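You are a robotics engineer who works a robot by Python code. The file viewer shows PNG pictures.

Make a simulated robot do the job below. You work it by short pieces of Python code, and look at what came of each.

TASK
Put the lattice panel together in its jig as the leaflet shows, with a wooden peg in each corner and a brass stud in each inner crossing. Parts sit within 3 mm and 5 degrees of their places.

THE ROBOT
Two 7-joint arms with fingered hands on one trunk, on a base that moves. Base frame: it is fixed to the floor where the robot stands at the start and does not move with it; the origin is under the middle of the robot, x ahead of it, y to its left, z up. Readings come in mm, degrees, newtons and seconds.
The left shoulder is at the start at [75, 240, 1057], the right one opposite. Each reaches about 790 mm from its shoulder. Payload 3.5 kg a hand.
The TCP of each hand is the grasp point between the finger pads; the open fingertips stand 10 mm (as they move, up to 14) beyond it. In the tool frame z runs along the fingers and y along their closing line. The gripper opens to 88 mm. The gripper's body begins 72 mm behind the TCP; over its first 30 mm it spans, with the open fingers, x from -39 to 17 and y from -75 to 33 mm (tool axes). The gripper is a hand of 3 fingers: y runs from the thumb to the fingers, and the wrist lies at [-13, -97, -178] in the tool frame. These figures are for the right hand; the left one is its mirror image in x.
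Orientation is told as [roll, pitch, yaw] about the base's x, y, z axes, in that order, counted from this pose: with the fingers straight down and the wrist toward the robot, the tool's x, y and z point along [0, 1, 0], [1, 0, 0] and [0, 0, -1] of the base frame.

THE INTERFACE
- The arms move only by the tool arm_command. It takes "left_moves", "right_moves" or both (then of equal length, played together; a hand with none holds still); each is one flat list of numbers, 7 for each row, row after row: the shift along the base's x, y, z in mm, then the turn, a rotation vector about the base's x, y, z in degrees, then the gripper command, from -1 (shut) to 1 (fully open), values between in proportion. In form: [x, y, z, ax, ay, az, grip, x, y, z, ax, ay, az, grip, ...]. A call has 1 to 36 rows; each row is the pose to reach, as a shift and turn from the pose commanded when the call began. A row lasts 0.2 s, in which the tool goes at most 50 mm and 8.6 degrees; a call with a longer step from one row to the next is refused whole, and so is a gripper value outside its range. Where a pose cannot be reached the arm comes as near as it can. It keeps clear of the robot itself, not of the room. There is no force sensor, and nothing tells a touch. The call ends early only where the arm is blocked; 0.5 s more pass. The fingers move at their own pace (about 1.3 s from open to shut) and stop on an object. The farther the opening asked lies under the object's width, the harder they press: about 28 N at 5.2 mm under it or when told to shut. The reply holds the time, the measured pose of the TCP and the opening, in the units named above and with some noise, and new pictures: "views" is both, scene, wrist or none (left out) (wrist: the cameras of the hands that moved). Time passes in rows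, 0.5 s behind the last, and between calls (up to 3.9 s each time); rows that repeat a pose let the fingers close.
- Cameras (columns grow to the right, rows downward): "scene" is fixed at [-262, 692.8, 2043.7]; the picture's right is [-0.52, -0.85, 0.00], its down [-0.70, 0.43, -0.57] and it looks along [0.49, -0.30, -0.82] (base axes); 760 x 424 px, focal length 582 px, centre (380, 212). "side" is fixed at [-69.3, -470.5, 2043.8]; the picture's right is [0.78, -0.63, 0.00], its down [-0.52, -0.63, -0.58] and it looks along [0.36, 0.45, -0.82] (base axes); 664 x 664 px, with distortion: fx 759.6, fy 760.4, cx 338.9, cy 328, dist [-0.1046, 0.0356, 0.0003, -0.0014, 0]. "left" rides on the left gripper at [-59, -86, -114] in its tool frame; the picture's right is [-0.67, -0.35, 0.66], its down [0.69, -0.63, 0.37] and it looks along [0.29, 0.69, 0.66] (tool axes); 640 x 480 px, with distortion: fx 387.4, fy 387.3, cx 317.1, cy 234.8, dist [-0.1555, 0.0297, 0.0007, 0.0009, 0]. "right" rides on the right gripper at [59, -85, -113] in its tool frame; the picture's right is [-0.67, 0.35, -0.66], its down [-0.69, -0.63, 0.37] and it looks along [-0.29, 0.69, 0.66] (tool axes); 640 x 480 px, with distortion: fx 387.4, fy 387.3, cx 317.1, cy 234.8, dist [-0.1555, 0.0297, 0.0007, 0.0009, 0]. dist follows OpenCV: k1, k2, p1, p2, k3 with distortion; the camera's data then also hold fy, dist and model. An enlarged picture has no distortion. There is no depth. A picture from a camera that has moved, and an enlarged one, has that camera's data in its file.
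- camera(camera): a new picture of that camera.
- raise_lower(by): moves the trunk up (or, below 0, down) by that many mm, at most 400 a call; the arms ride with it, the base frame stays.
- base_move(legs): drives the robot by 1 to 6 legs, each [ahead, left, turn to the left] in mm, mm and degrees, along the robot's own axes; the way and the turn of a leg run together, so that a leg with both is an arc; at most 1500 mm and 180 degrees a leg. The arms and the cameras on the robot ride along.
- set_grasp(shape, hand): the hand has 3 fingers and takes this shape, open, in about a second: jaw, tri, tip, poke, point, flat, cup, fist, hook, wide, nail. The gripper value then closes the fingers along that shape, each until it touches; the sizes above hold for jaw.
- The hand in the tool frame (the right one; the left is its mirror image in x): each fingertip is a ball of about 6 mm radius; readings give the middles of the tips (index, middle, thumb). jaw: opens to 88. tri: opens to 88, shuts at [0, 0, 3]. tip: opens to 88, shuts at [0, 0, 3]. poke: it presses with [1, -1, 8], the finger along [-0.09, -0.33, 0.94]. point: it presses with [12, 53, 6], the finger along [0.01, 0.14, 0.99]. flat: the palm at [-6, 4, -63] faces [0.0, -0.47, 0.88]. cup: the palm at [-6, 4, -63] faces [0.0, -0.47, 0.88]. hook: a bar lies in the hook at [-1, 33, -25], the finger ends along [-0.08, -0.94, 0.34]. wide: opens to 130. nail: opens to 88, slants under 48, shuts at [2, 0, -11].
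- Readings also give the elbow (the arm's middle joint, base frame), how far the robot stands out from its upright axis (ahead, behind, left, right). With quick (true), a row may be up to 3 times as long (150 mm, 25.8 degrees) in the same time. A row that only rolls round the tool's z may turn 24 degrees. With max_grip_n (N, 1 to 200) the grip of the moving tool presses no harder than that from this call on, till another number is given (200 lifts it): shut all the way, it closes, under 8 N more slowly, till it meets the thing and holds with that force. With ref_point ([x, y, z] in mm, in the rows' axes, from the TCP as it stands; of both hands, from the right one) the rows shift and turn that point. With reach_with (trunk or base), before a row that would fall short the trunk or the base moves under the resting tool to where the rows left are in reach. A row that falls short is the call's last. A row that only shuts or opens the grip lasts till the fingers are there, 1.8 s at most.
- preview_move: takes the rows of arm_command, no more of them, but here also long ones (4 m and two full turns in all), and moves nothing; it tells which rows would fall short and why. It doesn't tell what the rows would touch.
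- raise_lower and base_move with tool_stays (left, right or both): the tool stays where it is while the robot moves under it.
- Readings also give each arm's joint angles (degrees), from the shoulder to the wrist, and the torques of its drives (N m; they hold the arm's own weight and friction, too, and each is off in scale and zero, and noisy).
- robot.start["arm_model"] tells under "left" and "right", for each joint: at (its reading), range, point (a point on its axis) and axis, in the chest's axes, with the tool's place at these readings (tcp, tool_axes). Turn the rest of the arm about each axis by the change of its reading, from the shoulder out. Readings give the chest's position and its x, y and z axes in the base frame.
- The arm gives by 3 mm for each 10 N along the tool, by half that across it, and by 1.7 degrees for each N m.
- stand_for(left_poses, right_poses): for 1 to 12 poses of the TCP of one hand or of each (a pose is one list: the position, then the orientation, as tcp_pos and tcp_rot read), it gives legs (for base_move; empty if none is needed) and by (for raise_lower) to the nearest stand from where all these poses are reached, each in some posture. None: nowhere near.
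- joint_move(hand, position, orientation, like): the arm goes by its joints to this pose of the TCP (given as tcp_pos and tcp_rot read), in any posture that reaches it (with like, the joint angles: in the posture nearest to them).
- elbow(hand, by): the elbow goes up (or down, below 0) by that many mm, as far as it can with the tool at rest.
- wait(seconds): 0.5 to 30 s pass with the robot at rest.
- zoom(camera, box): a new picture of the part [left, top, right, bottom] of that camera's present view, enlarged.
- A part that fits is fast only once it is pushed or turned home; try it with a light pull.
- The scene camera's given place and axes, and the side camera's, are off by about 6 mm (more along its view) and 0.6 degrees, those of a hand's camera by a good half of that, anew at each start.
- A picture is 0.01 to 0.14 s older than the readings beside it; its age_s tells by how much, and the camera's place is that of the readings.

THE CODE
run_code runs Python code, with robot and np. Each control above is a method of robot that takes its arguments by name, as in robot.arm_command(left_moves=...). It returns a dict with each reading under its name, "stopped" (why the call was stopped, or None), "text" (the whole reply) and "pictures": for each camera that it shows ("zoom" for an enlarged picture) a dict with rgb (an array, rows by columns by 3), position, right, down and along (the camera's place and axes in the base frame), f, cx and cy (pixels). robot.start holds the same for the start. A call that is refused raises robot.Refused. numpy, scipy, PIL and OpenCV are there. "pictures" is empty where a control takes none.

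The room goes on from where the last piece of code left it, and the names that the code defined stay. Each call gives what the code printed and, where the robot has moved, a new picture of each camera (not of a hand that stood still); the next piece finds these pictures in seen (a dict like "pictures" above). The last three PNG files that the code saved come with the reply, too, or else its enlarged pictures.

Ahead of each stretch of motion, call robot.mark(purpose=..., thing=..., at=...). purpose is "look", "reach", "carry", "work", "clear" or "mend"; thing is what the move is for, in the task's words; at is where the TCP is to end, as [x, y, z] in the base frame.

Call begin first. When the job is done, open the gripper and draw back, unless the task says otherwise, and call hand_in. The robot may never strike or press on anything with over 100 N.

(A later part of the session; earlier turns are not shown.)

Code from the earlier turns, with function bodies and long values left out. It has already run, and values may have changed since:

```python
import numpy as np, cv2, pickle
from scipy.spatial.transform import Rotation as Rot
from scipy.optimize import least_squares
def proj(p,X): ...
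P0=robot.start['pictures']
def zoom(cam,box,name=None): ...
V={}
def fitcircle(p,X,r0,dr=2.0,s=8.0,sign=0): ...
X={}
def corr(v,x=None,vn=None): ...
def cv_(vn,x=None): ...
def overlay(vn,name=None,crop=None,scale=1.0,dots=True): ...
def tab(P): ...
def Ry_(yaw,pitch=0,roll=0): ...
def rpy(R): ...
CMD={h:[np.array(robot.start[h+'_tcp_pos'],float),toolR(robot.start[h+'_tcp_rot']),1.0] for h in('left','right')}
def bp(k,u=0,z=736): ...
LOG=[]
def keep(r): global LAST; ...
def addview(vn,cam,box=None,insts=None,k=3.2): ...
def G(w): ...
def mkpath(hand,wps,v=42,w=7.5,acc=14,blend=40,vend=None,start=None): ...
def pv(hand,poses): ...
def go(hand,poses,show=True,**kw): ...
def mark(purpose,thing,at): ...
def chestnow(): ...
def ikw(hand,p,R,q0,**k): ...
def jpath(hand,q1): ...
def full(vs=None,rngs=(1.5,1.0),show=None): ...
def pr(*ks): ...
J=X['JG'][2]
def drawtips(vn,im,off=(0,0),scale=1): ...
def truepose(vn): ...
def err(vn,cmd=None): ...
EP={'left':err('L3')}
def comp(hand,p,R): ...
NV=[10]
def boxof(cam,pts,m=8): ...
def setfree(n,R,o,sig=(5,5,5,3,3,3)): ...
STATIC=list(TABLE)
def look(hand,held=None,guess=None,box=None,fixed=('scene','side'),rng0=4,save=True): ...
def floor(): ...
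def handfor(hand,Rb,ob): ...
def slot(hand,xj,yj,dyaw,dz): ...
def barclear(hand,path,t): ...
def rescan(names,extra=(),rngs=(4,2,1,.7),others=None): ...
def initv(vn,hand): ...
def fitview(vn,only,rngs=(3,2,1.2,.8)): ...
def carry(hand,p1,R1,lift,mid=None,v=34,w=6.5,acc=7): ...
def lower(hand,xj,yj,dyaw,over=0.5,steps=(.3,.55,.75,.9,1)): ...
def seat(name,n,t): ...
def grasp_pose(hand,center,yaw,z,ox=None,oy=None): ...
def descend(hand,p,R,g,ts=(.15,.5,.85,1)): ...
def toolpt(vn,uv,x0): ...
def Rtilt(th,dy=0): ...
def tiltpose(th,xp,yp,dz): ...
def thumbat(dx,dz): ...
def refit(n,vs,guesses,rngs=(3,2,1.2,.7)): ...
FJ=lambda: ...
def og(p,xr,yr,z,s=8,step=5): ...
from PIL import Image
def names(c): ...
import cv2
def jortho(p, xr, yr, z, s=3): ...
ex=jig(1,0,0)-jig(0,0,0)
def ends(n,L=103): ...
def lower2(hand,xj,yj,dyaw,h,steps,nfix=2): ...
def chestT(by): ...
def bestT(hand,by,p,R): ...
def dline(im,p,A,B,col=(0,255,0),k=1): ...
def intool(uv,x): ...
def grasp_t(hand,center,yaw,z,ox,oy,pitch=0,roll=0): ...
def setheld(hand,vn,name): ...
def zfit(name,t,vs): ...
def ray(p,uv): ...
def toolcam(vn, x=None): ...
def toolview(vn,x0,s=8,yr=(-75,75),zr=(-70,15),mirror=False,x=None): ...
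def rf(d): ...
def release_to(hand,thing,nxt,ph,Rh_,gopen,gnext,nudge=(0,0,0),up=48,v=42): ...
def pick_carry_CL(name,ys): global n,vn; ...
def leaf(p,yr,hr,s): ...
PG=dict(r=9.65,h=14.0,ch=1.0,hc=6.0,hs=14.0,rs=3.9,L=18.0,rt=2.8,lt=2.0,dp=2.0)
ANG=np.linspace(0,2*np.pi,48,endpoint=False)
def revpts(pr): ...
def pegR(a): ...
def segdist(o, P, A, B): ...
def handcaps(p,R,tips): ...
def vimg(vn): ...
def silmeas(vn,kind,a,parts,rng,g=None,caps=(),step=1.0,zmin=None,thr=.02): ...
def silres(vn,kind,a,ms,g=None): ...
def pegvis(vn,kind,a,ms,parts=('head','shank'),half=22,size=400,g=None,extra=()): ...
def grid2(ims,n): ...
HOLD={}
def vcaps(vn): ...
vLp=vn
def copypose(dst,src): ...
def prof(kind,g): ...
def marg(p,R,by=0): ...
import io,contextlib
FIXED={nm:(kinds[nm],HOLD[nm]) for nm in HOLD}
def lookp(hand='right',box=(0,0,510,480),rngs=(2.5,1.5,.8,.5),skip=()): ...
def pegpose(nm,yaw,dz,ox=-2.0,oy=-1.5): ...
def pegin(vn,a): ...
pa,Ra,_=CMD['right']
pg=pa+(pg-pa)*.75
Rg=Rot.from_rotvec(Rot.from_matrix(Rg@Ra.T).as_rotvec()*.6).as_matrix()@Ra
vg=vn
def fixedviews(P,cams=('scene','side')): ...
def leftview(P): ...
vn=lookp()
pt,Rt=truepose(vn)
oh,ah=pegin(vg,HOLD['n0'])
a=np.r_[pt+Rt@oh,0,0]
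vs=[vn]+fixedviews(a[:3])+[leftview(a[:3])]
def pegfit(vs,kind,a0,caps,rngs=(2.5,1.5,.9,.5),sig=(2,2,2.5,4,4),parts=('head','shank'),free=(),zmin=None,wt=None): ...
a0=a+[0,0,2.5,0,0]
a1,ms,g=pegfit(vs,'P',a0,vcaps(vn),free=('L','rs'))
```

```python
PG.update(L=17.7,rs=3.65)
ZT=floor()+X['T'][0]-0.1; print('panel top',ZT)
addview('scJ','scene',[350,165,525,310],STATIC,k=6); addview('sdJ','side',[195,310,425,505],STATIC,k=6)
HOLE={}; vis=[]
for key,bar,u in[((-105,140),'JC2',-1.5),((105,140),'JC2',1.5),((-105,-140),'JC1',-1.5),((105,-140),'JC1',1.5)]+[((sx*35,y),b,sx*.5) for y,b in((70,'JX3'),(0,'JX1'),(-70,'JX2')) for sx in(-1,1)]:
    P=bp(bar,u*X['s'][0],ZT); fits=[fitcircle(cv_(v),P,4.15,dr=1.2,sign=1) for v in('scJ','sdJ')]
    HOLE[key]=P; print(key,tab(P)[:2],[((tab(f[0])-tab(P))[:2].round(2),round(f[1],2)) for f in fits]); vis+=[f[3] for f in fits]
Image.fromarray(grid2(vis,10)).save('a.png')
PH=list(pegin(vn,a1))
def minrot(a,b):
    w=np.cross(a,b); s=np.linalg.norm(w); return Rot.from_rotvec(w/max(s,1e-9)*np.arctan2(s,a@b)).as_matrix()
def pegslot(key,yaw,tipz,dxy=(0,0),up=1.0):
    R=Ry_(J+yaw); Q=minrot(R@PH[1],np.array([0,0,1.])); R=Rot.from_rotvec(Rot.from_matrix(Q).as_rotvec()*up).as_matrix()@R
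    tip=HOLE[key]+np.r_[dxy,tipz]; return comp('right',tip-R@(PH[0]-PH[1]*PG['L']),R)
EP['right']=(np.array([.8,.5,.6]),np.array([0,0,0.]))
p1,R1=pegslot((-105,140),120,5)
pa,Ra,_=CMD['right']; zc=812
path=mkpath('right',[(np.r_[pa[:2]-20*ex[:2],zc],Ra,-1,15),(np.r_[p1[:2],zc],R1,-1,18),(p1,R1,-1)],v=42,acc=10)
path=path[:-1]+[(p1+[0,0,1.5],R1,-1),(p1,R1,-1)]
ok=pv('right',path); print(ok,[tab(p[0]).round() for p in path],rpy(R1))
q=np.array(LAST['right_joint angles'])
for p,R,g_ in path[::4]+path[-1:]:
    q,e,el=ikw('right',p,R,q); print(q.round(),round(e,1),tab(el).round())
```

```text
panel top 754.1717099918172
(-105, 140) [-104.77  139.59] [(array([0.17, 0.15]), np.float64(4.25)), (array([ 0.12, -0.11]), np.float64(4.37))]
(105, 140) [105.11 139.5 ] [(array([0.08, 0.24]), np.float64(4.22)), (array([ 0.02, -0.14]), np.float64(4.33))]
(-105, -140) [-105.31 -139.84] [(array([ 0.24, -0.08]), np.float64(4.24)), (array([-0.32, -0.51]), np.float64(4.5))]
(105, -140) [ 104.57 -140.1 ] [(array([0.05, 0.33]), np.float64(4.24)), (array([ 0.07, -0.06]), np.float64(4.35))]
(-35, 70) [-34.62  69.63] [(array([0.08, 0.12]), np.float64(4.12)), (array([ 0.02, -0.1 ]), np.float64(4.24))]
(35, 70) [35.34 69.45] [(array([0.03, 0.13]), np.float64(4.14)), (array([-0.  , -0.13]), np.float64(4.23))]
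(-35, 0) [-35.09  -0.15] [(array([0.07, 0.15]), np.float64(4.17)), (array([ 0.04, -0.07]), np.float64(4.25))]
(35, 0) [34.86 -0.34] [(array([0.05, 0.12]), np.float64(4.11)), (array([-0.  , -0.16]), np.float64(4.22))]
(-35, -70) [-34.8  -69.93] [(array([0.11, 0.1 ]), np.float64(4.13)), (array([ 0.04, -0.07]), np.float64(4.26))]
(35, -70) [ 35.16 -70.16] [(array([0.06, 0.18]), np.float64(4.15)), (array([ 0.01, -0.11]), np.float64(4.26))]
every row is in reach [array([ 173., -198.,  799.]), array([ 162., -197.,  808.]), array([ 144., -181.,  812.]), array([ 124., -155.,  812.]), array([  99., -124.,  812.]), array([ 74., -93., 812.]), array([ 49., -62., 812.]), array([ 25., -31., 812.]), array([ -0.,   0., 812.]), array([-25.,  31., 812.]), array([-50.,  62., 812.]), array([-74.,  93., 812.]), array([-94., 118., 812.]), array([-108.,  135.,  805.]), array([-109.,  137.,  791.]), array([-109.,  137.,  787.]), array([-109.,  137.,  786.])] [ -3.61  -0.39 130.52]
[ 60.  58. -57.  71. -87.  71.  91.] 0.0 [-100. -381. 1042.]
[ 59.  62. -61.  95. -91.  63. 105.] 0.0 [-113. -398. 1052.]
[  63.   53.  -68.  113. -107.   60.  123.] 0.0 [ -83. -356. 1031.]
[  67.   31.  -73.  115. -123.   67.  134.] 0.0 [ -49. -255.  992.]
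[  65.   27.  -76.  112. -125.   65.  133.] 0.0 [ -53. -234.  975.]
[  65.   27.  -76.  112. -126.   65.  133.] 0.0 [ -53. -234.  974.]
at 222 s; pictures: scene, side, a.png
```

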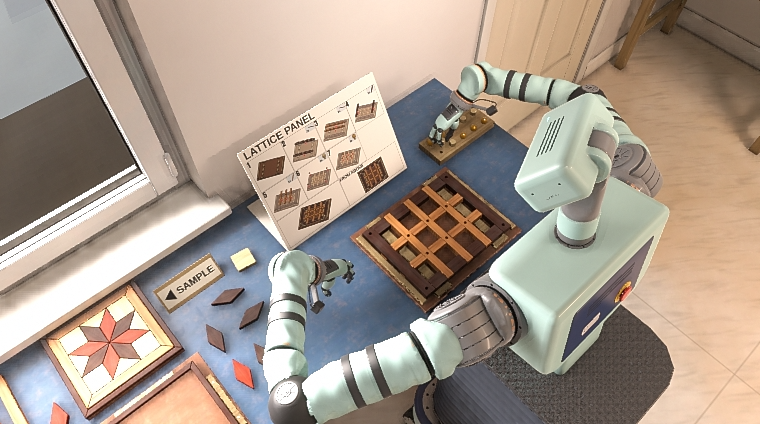

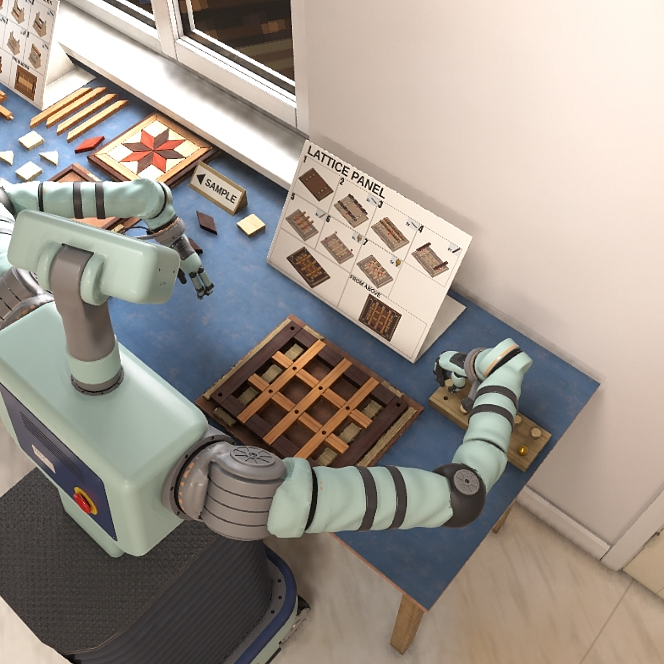

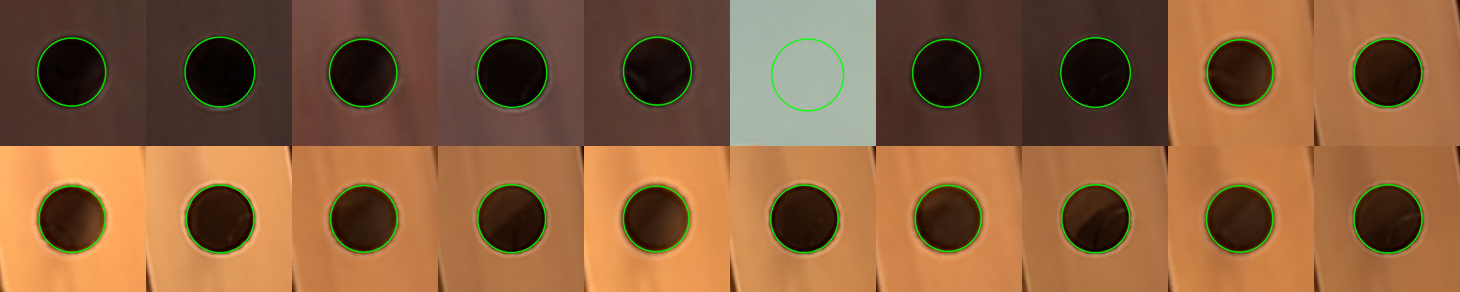

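```python
mark('carry','wooden peg',p1)
go('right',path)
def peglook(kind,key,half=22,zmin=None,parts=('head','shank'),cams=('scene','side','left'),sig=(2,2,2.5,4,4),rngs=(2.5,1.5,.9,.5)):
    global PH,vn,aP
    vn=lookp(); pt,Rt=truepose(vn); ax=Rt@PH[1]
    a0=np.r_[pt+Rt@PH[0],np.degrees(np.arcsin(ax[:2]))]
    vs=[vn]+fixedviews(a0[:3]-[0,0,6],[c for c in cams if c!='left'])+([leftview(a0[:3]-[0,0,6])] if 'left' in cams else [])
    aP,ms,g=pegfit(vs,kind,a0,vcaps(vn),zmin=zmin,parts=parts,sig=sig,rngs=rngs)
    PH=list(pegin(vn,aP)); tip=aP[:3]-pegR(aP)[:,2]*PG['L']
    print(' in hand',PH[0],PH[1].round(3),'| tip-hole',tip-HOLE[key],'head-hole',aP[:3]-HOLE[key])
    ring=HOLE[key]+np.c_[4.15*np.cos(ANG),4.15*np.sin(ANG),0*ANG]
    Image.fromarray(grid2([pegvis(v,kind,aP,ms[v],parts,half=half,size=500,extra=[ring]) for v in vs],2)).save('b.png')
    return tip-HOLE[key]
d=peglook('P',(-105,140),half=26)
```

```text
NOTE ["right joints allow a turn about the tool's z of: [30.0, -130.0]"]
t 226.0 right stopped None | cmd [219.38 252.82 785.94] [ -3.61  -0.39 130.52] 
 cam-tcp - cmd [ 2.79 -0.74  1.8 ] [ 0.    0.08 -0.25] | read - cmd [ 1.62 -1.22  1.16] [ 0.    0.01 -0.32]
 width 11.6 tips [[4.8, 7.0, 1.4], [-10.1, 14.3, 4.0], [-0.3, -10.6, 2.3]] q [62.7, 26.4, -73.6, 112.2, -127.4, 68.6, 131.0] elbow [332.4, -107.5, 966.3] chest [-18.4, 130.0, 1127.3]
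R108 hand err [ 1.54 -0.62  1.56] [ 0.34  0.36 -0.04] edges 225 pegs {} med 0.37
 peg [-103.41  139.03  777.38] lean [1.03 2.2 ] tip [-103.85  138.43  759.69] sd [0.04 0.06 0.05 0.21 0.28] {} {'R108': 33, 'scene108': 0, 'side108': 17, 'LP108': 60}
 in hand [-4.74  0.34 10.44] [-0.1   0.03 -0.99] | tip-hole [ 1.12 -0.97  5.52] head-hole [ 1.44 -0.29 23.21]
at 226 s; pictures: scene, right, side, b.png
```

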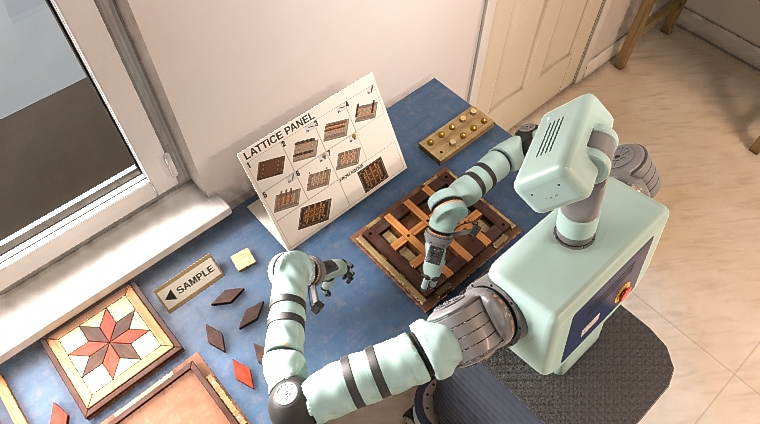

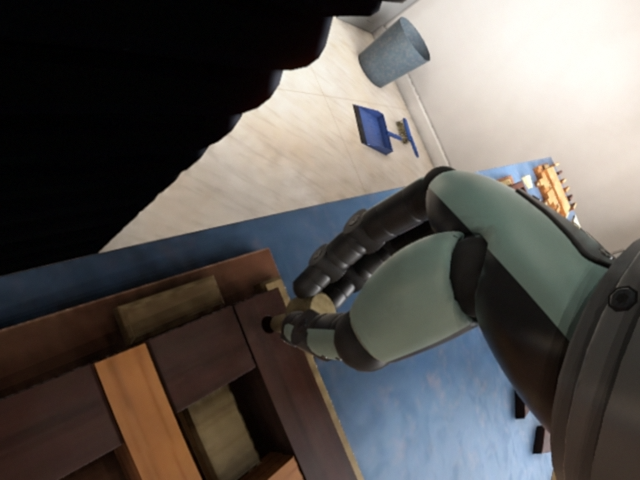

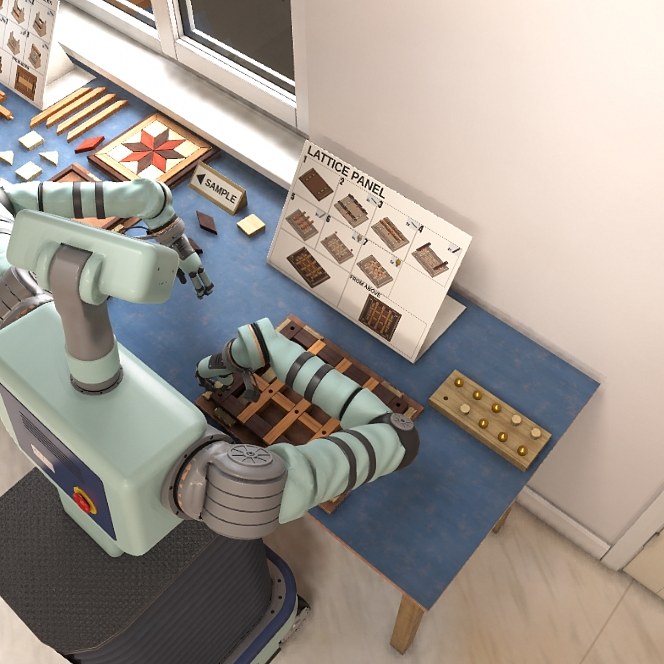

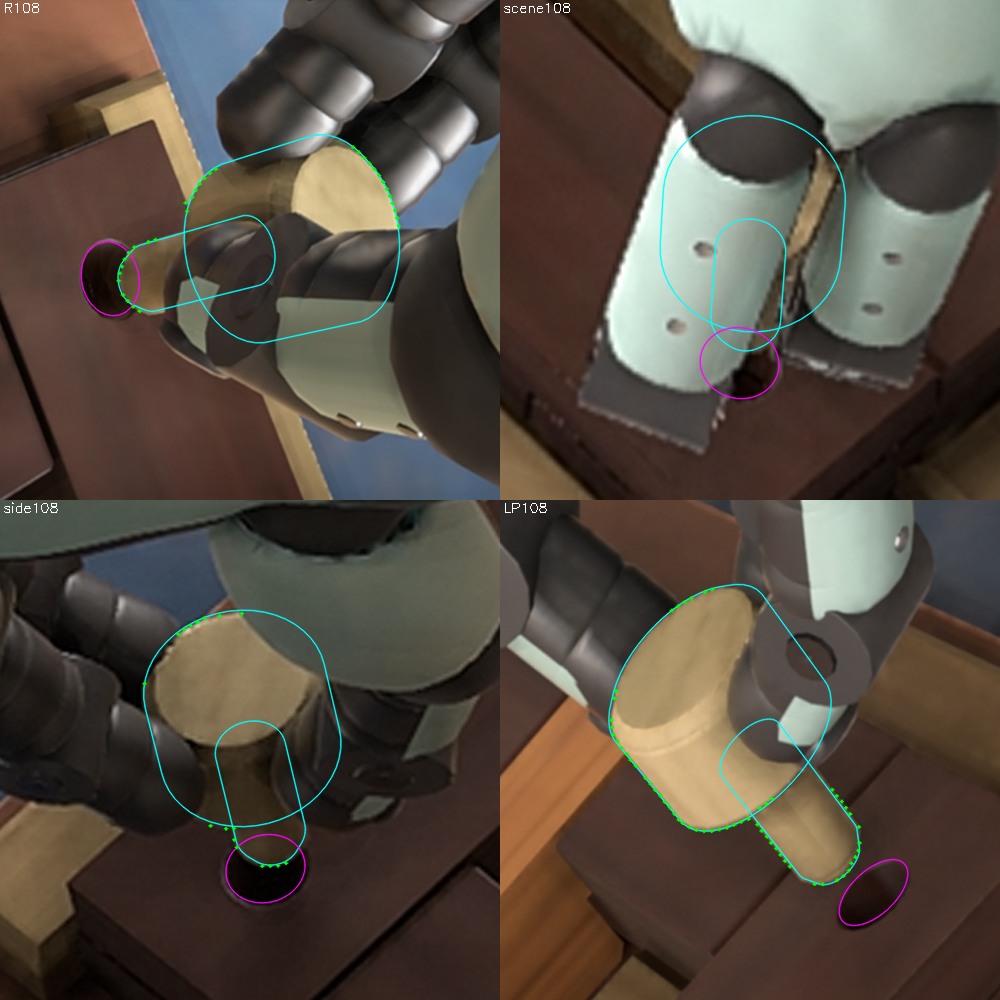

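```python
key=(-105,140)
path=[pegslot(key,120,z)+(-1,) for z in(4,2.2,0.3,-2.5)]
mark('carry','wooden peg',path[-1][0])
go('right',path)
d=peglook('P',key,zmin=ZT+.3,rngs=(1.5,.9,.5))
```

```text
NOTE ["right joints allow a turn about the tool's z of: [30.0, -140.0]"]
t 227.2 right stopped None | cmd [217.76 252.73 777.7 ] [ -5.82  -1.39 130.64] 
 cam-tcp - cmd [3.9  0.58 0.78] [-0.45  0.02  0.1 ] | read - cmd [ 1.94 -0.13  1.5 ] [-0.29  0.04 -0.04]
 width 11.8 tips [[4.8, 7.0, 1.4], [-10.1, 14.3, 4.0], [-0.3, -10.6, 2.3]] q [60.9, 26.8, -74.2, 112.4, -129.2, 66.5, 130.3] elbow [330.2, -111.6, 959.6] chest [-18.5, 130.0, 1127.3]
R109 hand err [ 2.2  -0.67  0.93] [-0.02  0.36  0.28] edges 216 pegs {} med 0.36
 peg [-104.14  139.48  768.78] lean [-0.25 -1.73] tip [-103.96  139.99  751.09] sd [0.04 0.12 0.06 0.33 1.02] {} {'R109': 20, 'scene109': 0, 'side109': 12, 'LP109': 52}
 in hand [-4.82  0.42 10.38] [-0.07  0.01 -1.  ] | tip-hole [ 0.72  0.54 -3.08] head-hole [ 0.65  0.01 14.61]
at 227 s; pictures: scene, right, side, b.png
```

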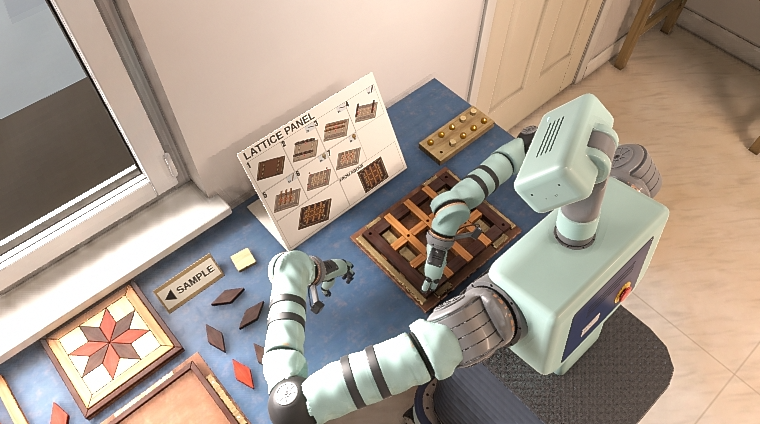

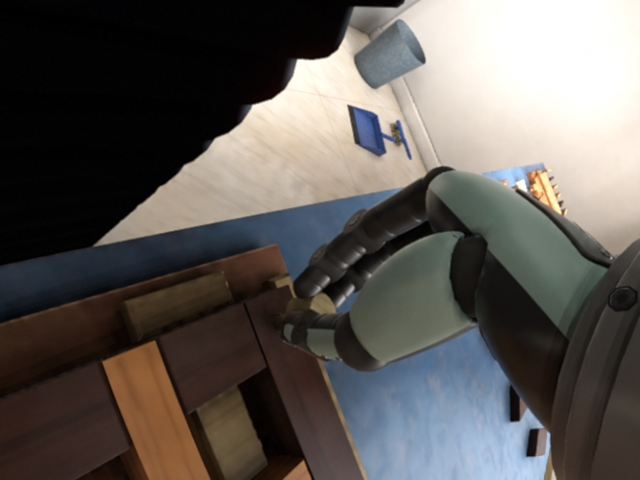

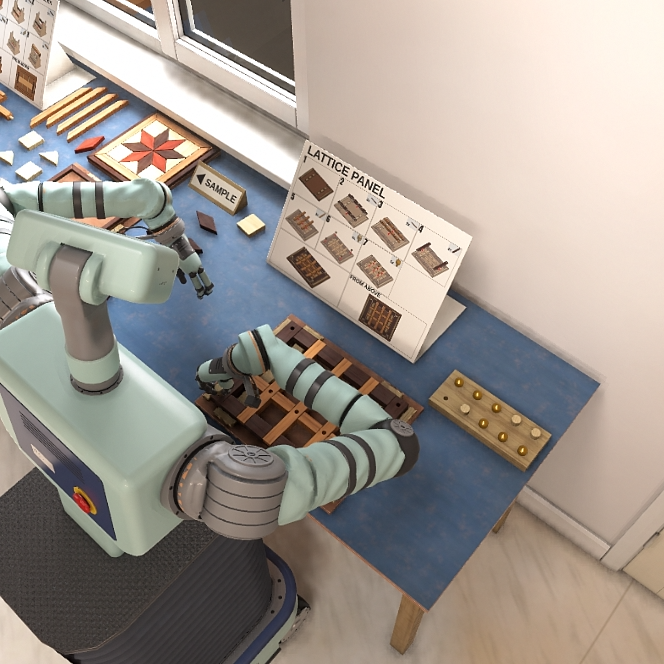

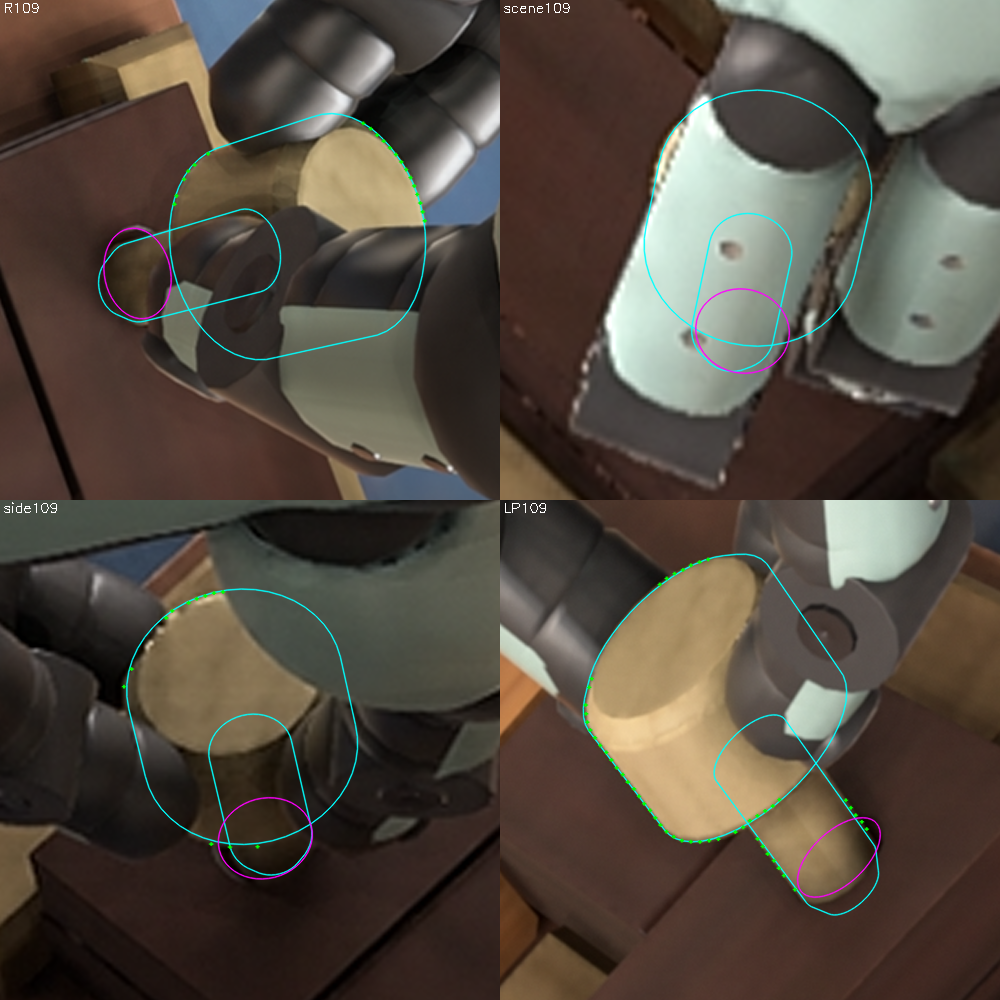

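```python
pa,Ra,_=CMD['right']; pa=pa+np.r_[-0.4,0,0]
path=[(pa+[0,0,-z],Ra,-1) for z in(2.5,6,9.5,12.5,15,16.5)]
mark('work','wooden peg',path[-1][0])
go('right',path)
d=peglook('P',key,zmin=ZT-1,parts=('head',),rngs=(3,1.5,.9,.5),sig=(1,1,4,2,2))
print(LAST['right_joint torques'],LOG[-2]['right_joint torques'])
```

```text
NOTE ["right joints allow a turn about the tool's z of: [30.0, -140.0]"]
t 228.9 right stopped None | cmd [217.36 252.73 761.2 ] [ -5.82  -1.39 130.64] 
 cam-tcp - cmd [2.26 0.3  2.51] [-0.33  0.04 -0.05] | read - cmd [ 1.04 -0.33  1.8 ] [-0.37 -0.16  0.06]
 width 11.7 tips [[4.8, 7.0, 1.4], [-8.6, 13.5, 2.9], [-0.8, -10.9, 1.9]] q [59.4, 26.2, -75.2, 110.7, -129.8, 65.0, 129.0] elbow [325.0, -111.0, 953.6] chest [-18.6, 130.0, 1127.3]
R110 hand err [ 1.5  -0.34  2.31] [-0.08  0.31  0.21] edges 223 pegs {} med 0.47
 peg [-104.86  140.21  754.07] lean [ 0.18 -1.59] tip [-104.82  140.71  736.38] sd [0.09 0.11 0.05 0.77 0.91] {} {'R110': 20, 'scene110': 0, 'side110': 13, 'LP110': 46}
 in hand [-5.22  0.47 10.01] [-0.08  0.   -1.  ] | tip-hole [ -0.25   1.09 -17.8 ] head-hole [-0.2  0.6 -0.1]
[8.84, 1.98, 3.34, 2.43, 0.12, 0.21, 0.07] [9.88, 1.05, 4.46, 2.63, 0.15, -0.13, 0.05]
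at 229 s; pictures: scene, right, side, b.png
```

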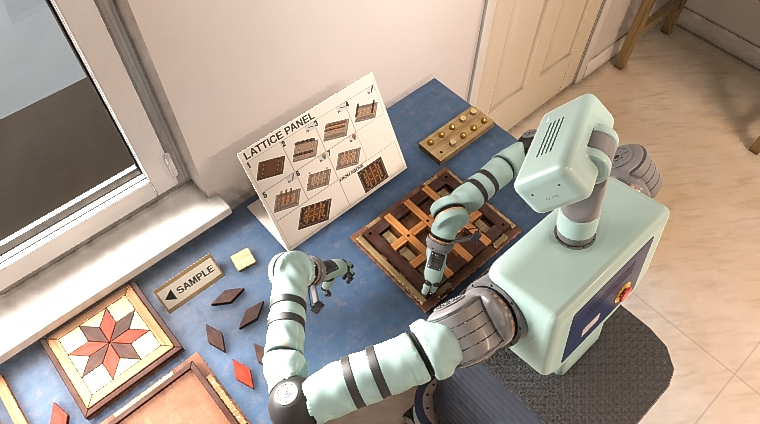

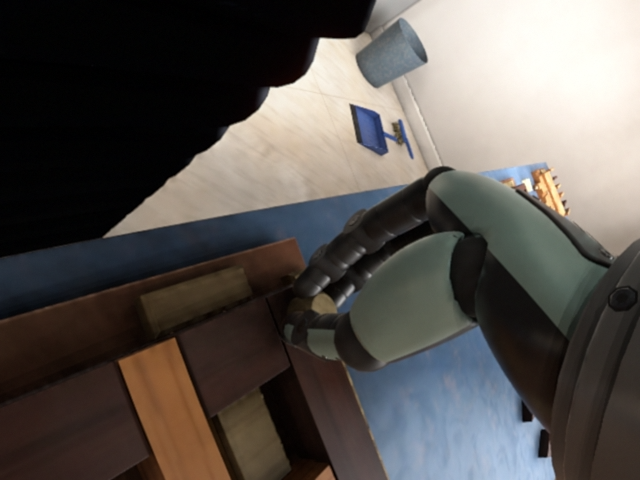

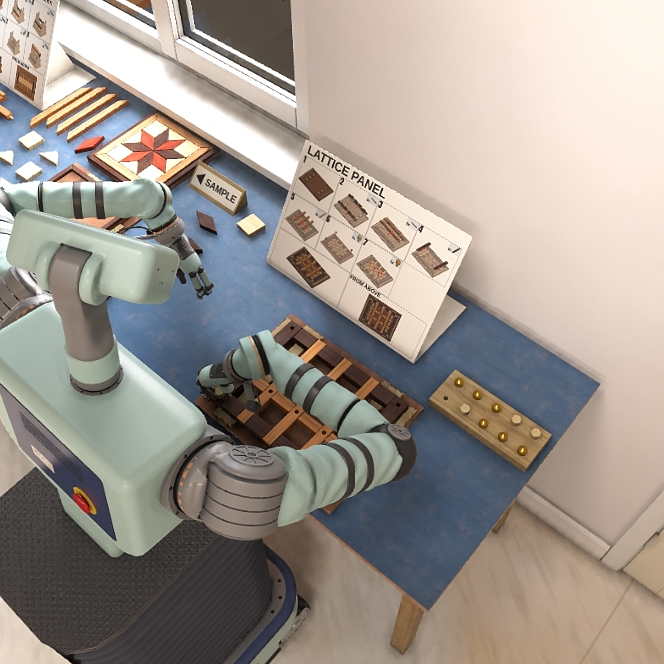

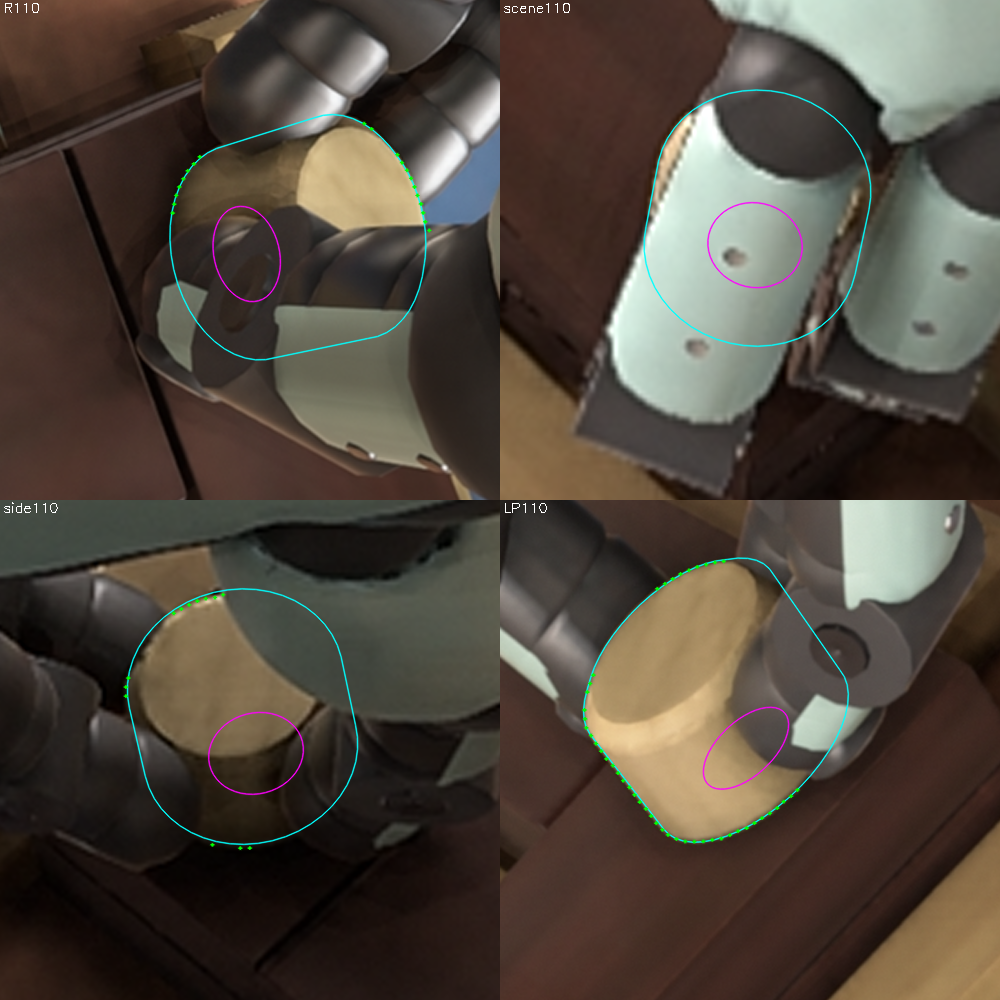

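```python
pa,Ra,_=CMD['right']; aHome=aP.copy()
mark('work','wooden peg',pa+[0,0,-4])
go('right',[(pa+[0,0,-z],Ra,-1) for z in(2.5,4.5)],show=False)
d=peglook('P',key,zmin=ZT-1,parts=('head',),rngs=(2,1.2,.9,.5),sig=(1,1,4,2,2)); print(LAST['right_joint torques'])
mark('work','wooden peg',pa+[0,0,4.5])
go('right',[(pa+[0,0,z],Ra,-1) for z in(0,3,4.8)])
d=peglook('P',key,zmin=ZT-1,parts=('head',),rngs=(3,1.5,.9,.5),sig=(1,1,4,2,2)); print(LAST['right_joint torques'])
```

```text
NOTE ["right joints allow a turn about the tool's z of: [30.0, -130.0]"]
R111 hand err [ 0.76 -0.52  5.02] [-0.12  0.19  0.09] edges 214 pegs {} med 0.37
 peg [-104.86  140.61  753.83] lean [-0.48 -0.81] tip [-104.67  140.82  736.13] sd [0.1  0.1  0.05 0.81 0.92] {} {'R111': 17, 'scene111': 0, 'side111': 6, 'LP111': 45}
 in hand [-6.22  0.55  8.56] [-0.08  0.02 -1.  ] | tip-hole [ -0.12   1.24 -18.04] head-hole [-0.27  0.99 -0.34]
[6.82, 2.18, 1.25, 0.92, -0.23, 0.28, 0.0]
NOTE ["right joints allow a turn about the tool's z of: [30.0, -140.0]"]
t 230.7 right stopped None | cmd [217.36 252.73 766.  ] [ -5.82  -1.39 130.64] 
 cam-tcp - cmd [ 2.25  1.54 -0.65] [-0.26 -0.02 -0.03] | read - cmd [ 1.04 -0.13 -0.4 ] [-0.3  -0.1  -0.04]
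 width 10.6 tips [[4.4, 6.3, 2.9], [-10.6, 13.3, 4.2], [-0.8, -10.9, 1.9]] q [59.5, 26.4, -74.9, 111.3, -130.0, 65.5, 129.5] elbow [324.6, -112.3, 951.6] chest [-19.2, 128.6, 1126.9]
R112 hand err [ 0.4  -0.78  0.64] [-0.35 -0.21 -0.05] edges 212 pegs {} med 0.58
 peg [-105.29  140.2   758.02] lean [-1.29 -0.01] tip [-104.89  140.13  740.33] sd [0.09 0.11 0.05 0.79 0.97] {} {'R112': 19, 'scene112': 0, 'side112': 12, 'LP112': 45}
 in hand [-5.99  0.43  9.28] [-0.08  0.03 -1.  ] | tip-hole [ -0.22   0.51 -13.85] head-hole [-0.62  0.51  3.85]
[9.42, 0.81, 4.2, 2.9, 0.23, -0.24, 0.03]
at 231 s; pictures: scene, right, side, b.png
```

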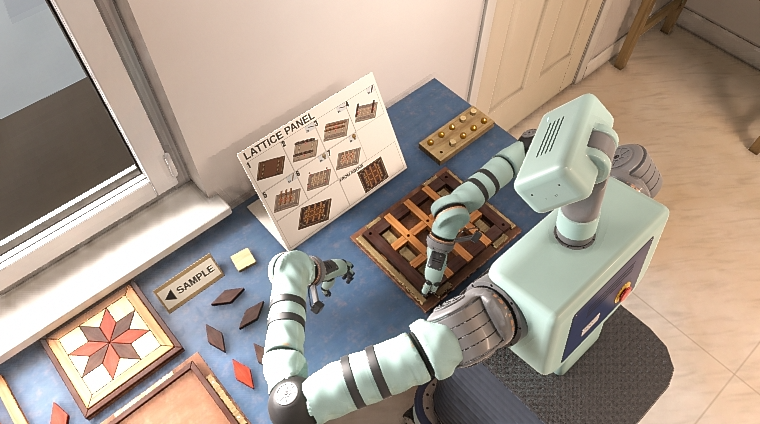

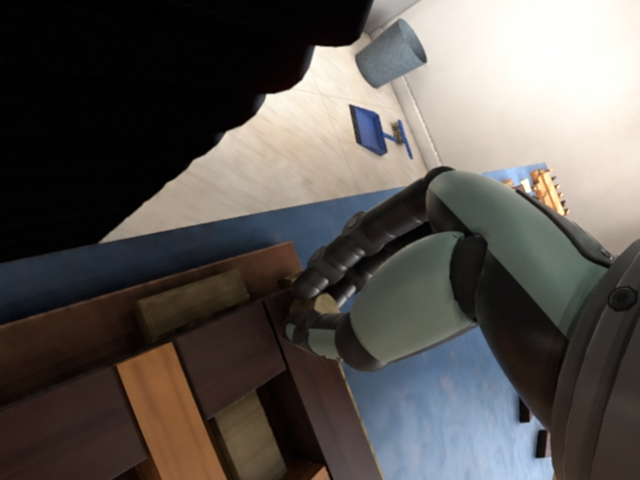

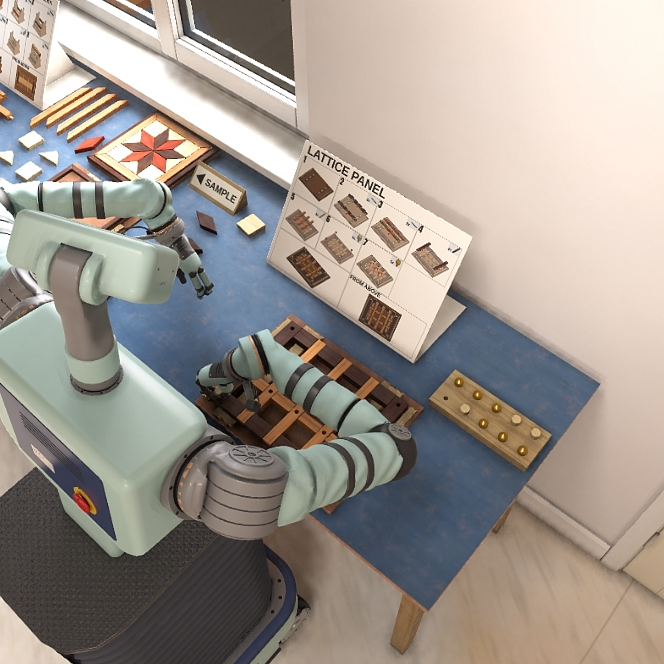

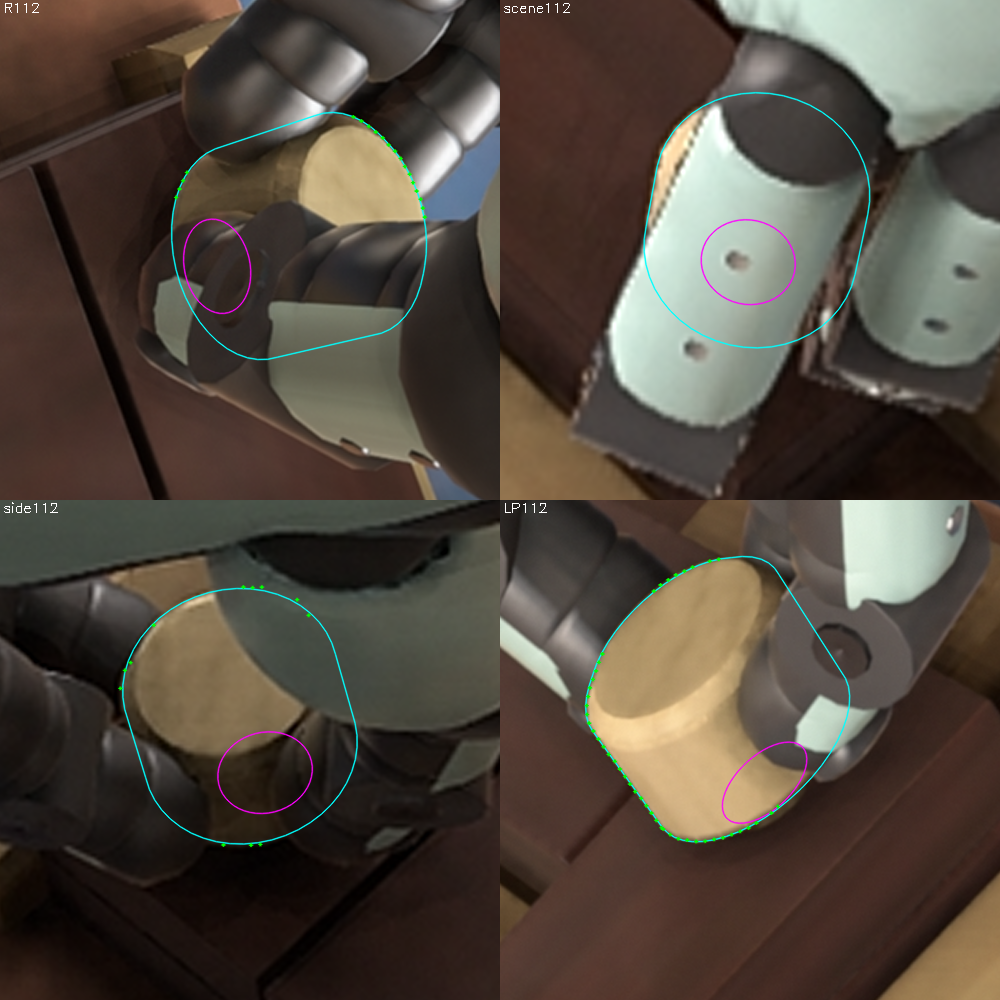

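```python
pa,Ra,_=CMD['right']
mark('work','wooden peg',HOLE[key]+[0,0,12])
go('right',[(pa,Ra,G(27))],show=False)
pg,Rg=grasp_t('right',HOLE[key],J+120,ZT+12.6,-1.2,-1.0)
go('right',[(pg,Rg,G(27)),(pg,Rg,-1)],max_grip_n=24)
PH=[np.array([-1.2,-1,12.6]),np.array([0,0,-1.])]
d=peglook('P',key,zmin=ZT-1,parts=('head',),rngs=(2,1.2,.9,.5),sig=(1,1,4,2,2))
go('right',[(pg+[0,0,-z],Rg,-1) for z in(3,7,10.5)])
d=peglook('P',key,zmin=ZT-1,parts=('head',),rngs=(3,2,1.2,.9,.5),sig=(1,1,4,2,2)); print(LAST['right_joint torques'])
```

```text
NOTE ["right joints allow a turn about the tool's z of: [30.0, -140.0]"]
NOTE ["right joints allow a turn about the tool's z of: [30.0, -130.0]"]
t 233.5 right stopped None | cmd [221.28 257.12 766.13] [ -0.07  -0.4  130.56] 
 cam-tcp - cmd [2.37 1.15 0.59] [-0.07 -0.05  0.05] | read - cmd [ 1.92 -0.52 -0.53] [-0.12 -0.01  0.04]
 width 14.4 tips [[5.8, 8.2, 2.9], [-9.2, 11.8, 2.2], [0.6, -11.9, 2.9]] q [61.9, 24.0, -74.5, 106.1, -124.0, 68.7, 127.0] elbow [331.5, -95.9, 958.1] chest [-19.2, 128.6, 1127.0]
R113 hand err [ 0.36 -0.5  -0.17] [ 0.02 -0.1   0.11] edges 235 pegs {} med 0.63
 peg [-103.44  140.47  754.88] lean [3.07 1.99] tip [-104.49  140.04  737.22] sd [0.07 0.15 0.07 0.7  1.25] {} {'R113': 25, 'scene113': 0, 'side113': 20, 'LP113': 31}
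 in hand [-2.61 -1.21 11.08] [-0.07 -0.   -1.  ] | tip-hole [  0.2    0.49 -16.95] head-hole [1.15 1.11 0.71]
NOTE ["right joints allow a turn about the tool's z of: [30.0, -130.0]"]
t 234.6 right stopped None | cmd [221.28 257.12 755.63] [ -0.07  -0.4  130.56] 
 cam-tcp - cmd [-3.23  1.05  3.64] [0.1  0.19 0.18] | read - cmd [-4.28  0.48  4.17] [0.03 0.12 0.14]
 width 10.7 tips [[0.6, 5.3, 1.0], [-9.5, 6.9, 1.1], [7.3, 2.1, -3.8]] q [61.1, 23.5, -75.0, 105.1, -124.0, 68.0, 126.3] elbow [325.8, -96.0, 953.0] chest [-21.4, 129.9, 1127.4]
R114 hand err [-0.15  1.77  1.02] [-0.19  0.25  0.32] edges 123 pegs {} med 0.45
 peg [-101.82  142.26  743.34] lean [4.17 1.99] tip [-103.2   141.89  725.7 ] sd [0.37 0.62 0.45 1.74 1.97] {} {'R114': 3, 'scene114': 0, 'side114': 0, 'LP114': 10}
 in hand [-3.9  -2.58 13.28] [-0.07 -0.01 -1.  ] | tip-hole [  1.13   2.55 -28.48] head-hole [  2.41   3.17 -10.83]
[11.17, 6.94, 4.66, -1.81, -2.05, -0.27, -0.3]
at 235 s; pictures: scene, right, side, b.png
```

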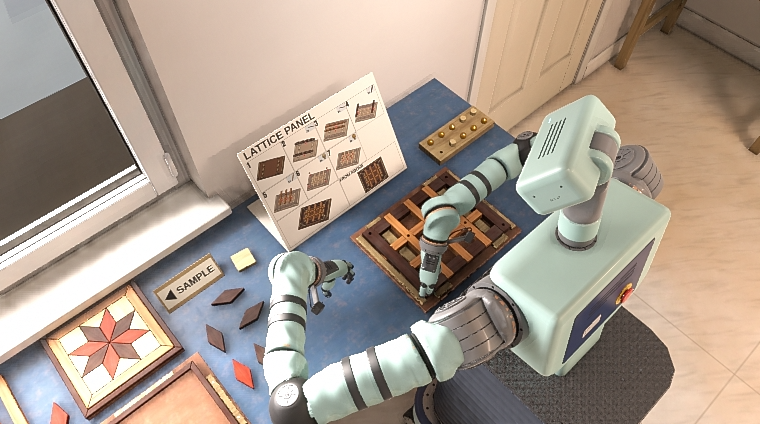

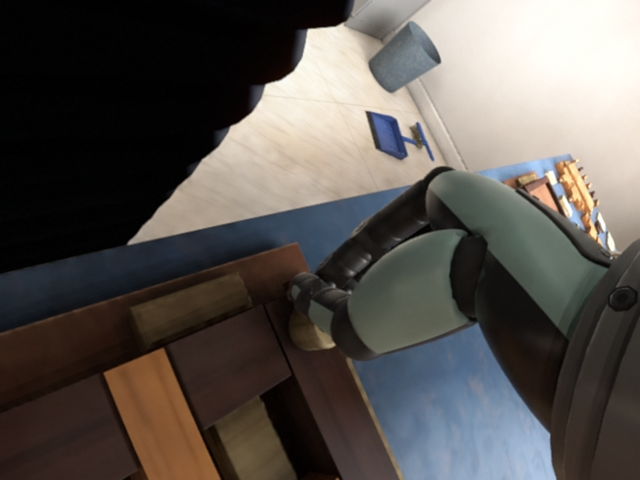

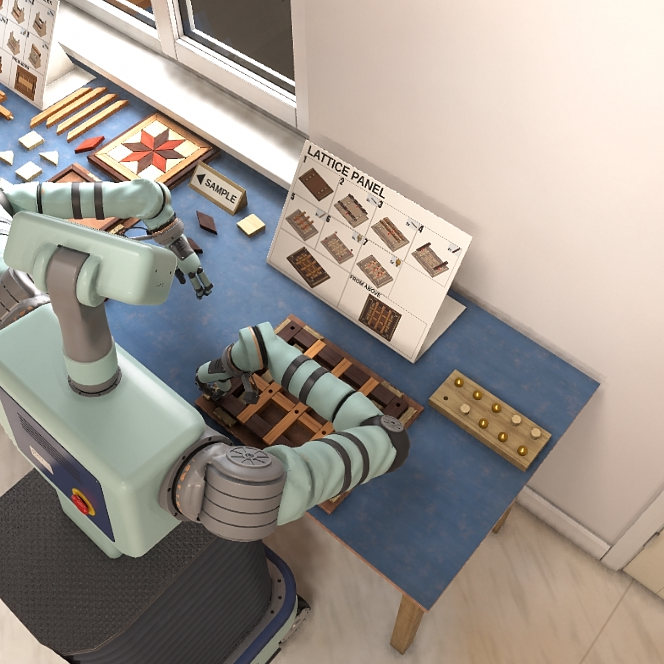

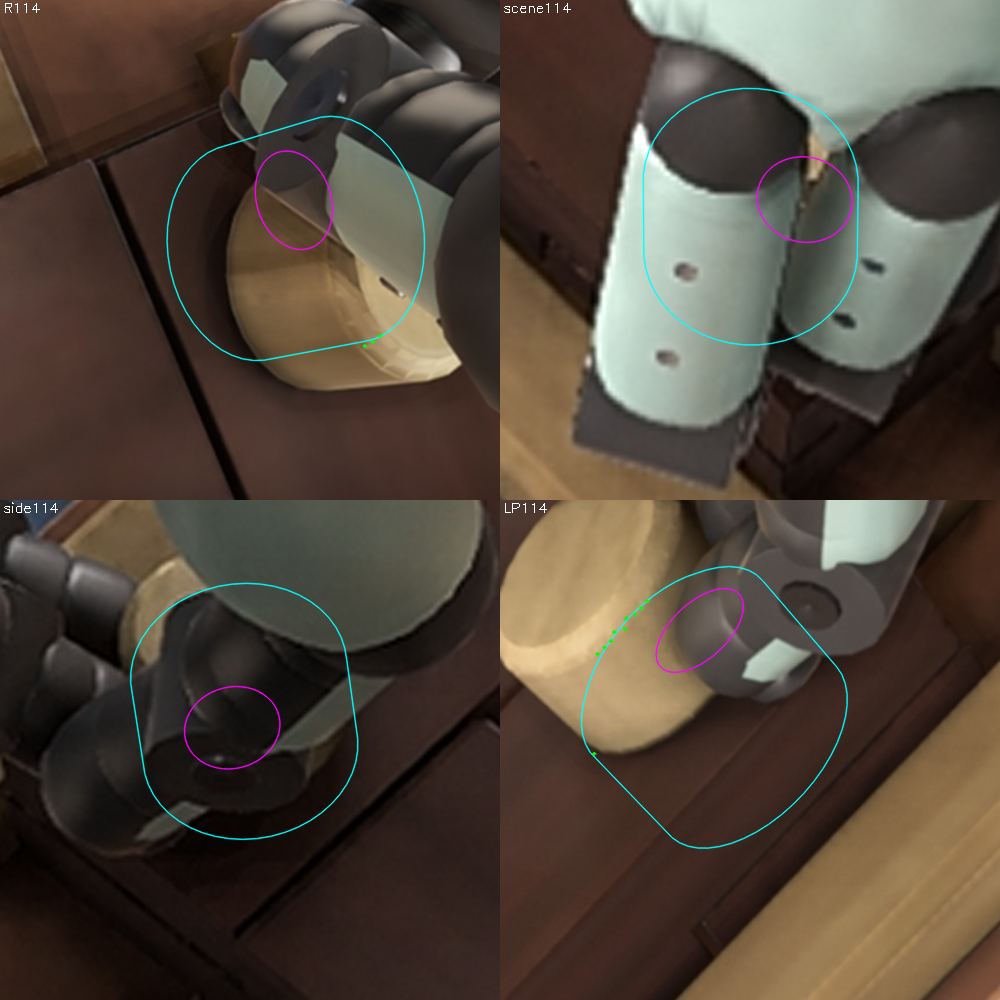

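```python
oldX={k:X[k].copy() for k in['JG','JC1','JC2','JX1','JX2','JX3']}
vs=rescan(['JC1','JC2','JX3','JX2'])
overlay(vs[0],'a.png')
Image.fromarray(np.hstack([cv2.resize(zoom('right',[240,220,400,380-40])['rgb'],(800,600)),cv2.resize(V[leftview(HOLE[key]+[0,0,10])]['rgb'],(800,600))])).save('b.png')
print(LAST['text'])
```

```text
JC1 [376.78   0.6   10.38] moved [-0.09  0.07 -0.06] jig [  -0.44 -139.88  734.1 ]
JC2 [326.85 275.91  10.43] moved [ 0.42  0.45 -0.05] jig [  0.67 139.91 734.1 ]
JX3 [339.35 206.78  10.33] moved [-0.04  0.11 -0.03] jig [  0.34  69.66 734.1 ]
JX2 [364.46  69.4   10.31] moved [-0.2   0.01 -0.01] jig [ -0.01 -69.99 734.1 ]
scene115 JC1:137/0.12 JC2:143/0.15 JX3:143/0.17 JX2:106/0.10
side115 JC1:52/0.14 JC2:91/0.26 JX3:113/0.10 JX2:51/0.12
time: 234.6
left_tcp_pos: [302.2, 458.0, 834.2]
left_tcp_rot: [0.1, -0.3, -79.2]
left_gripper_width: 40.9
left_shape: jaw
left_fingertips: [[-5.5, 27.2, 4.2], [8.9, 26.8, 3.5], [-0.4, -27.8, 3.0]]
left_joint angles: [36.2, 78.3, -39.8, 111.8, 127.9, -69.3, -43.0]
left_joint torques: [6.67, 9.33, 5.24, 0.93, 0.21, 0.07, 0.15]
left_elbow: [35.8, 665.0, 1066.3]
right_tcp_pos: [217.0, 257.6, 759.8]
right_tcp_rot: [0.0, -0.5, 130.7]
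right_gripper_width: 10.7
right_shape: jaw
right_fingertips: [[0.6, 5.3, 1.0], [-9.5, 6.9, 1.1], [7.3, 2.1, -3.8]]
right_joint angles: [61.1, 23.5, -75.0, 105.1, -124.0, 68.0, 126.3]
right_joint torques: [11.17, 6.94, 4.66, -1.81, -2.05, -0.27, -0.3]
right_elbow: [325.8, -96.0, 953.0]
right joints allow a turn about the tool's z of: [30.0, -130.0]
trunk travel left (down, up): [-205.0, 250.0]
robot x, y, heading: [-45.8, 127.9, 10.6]
stands out: [470.0, 261.0, 588.0, 330.0]
chest position: [-21.4, 129.9, 1127.4]
chest axes: [[0.9693, 0.1825, -0.165], [-0.1854, 0.9827, -0.0022], [0.1617, 0.0327, 0.9863]]
at 235 s; pictures: a.png, b.png
```

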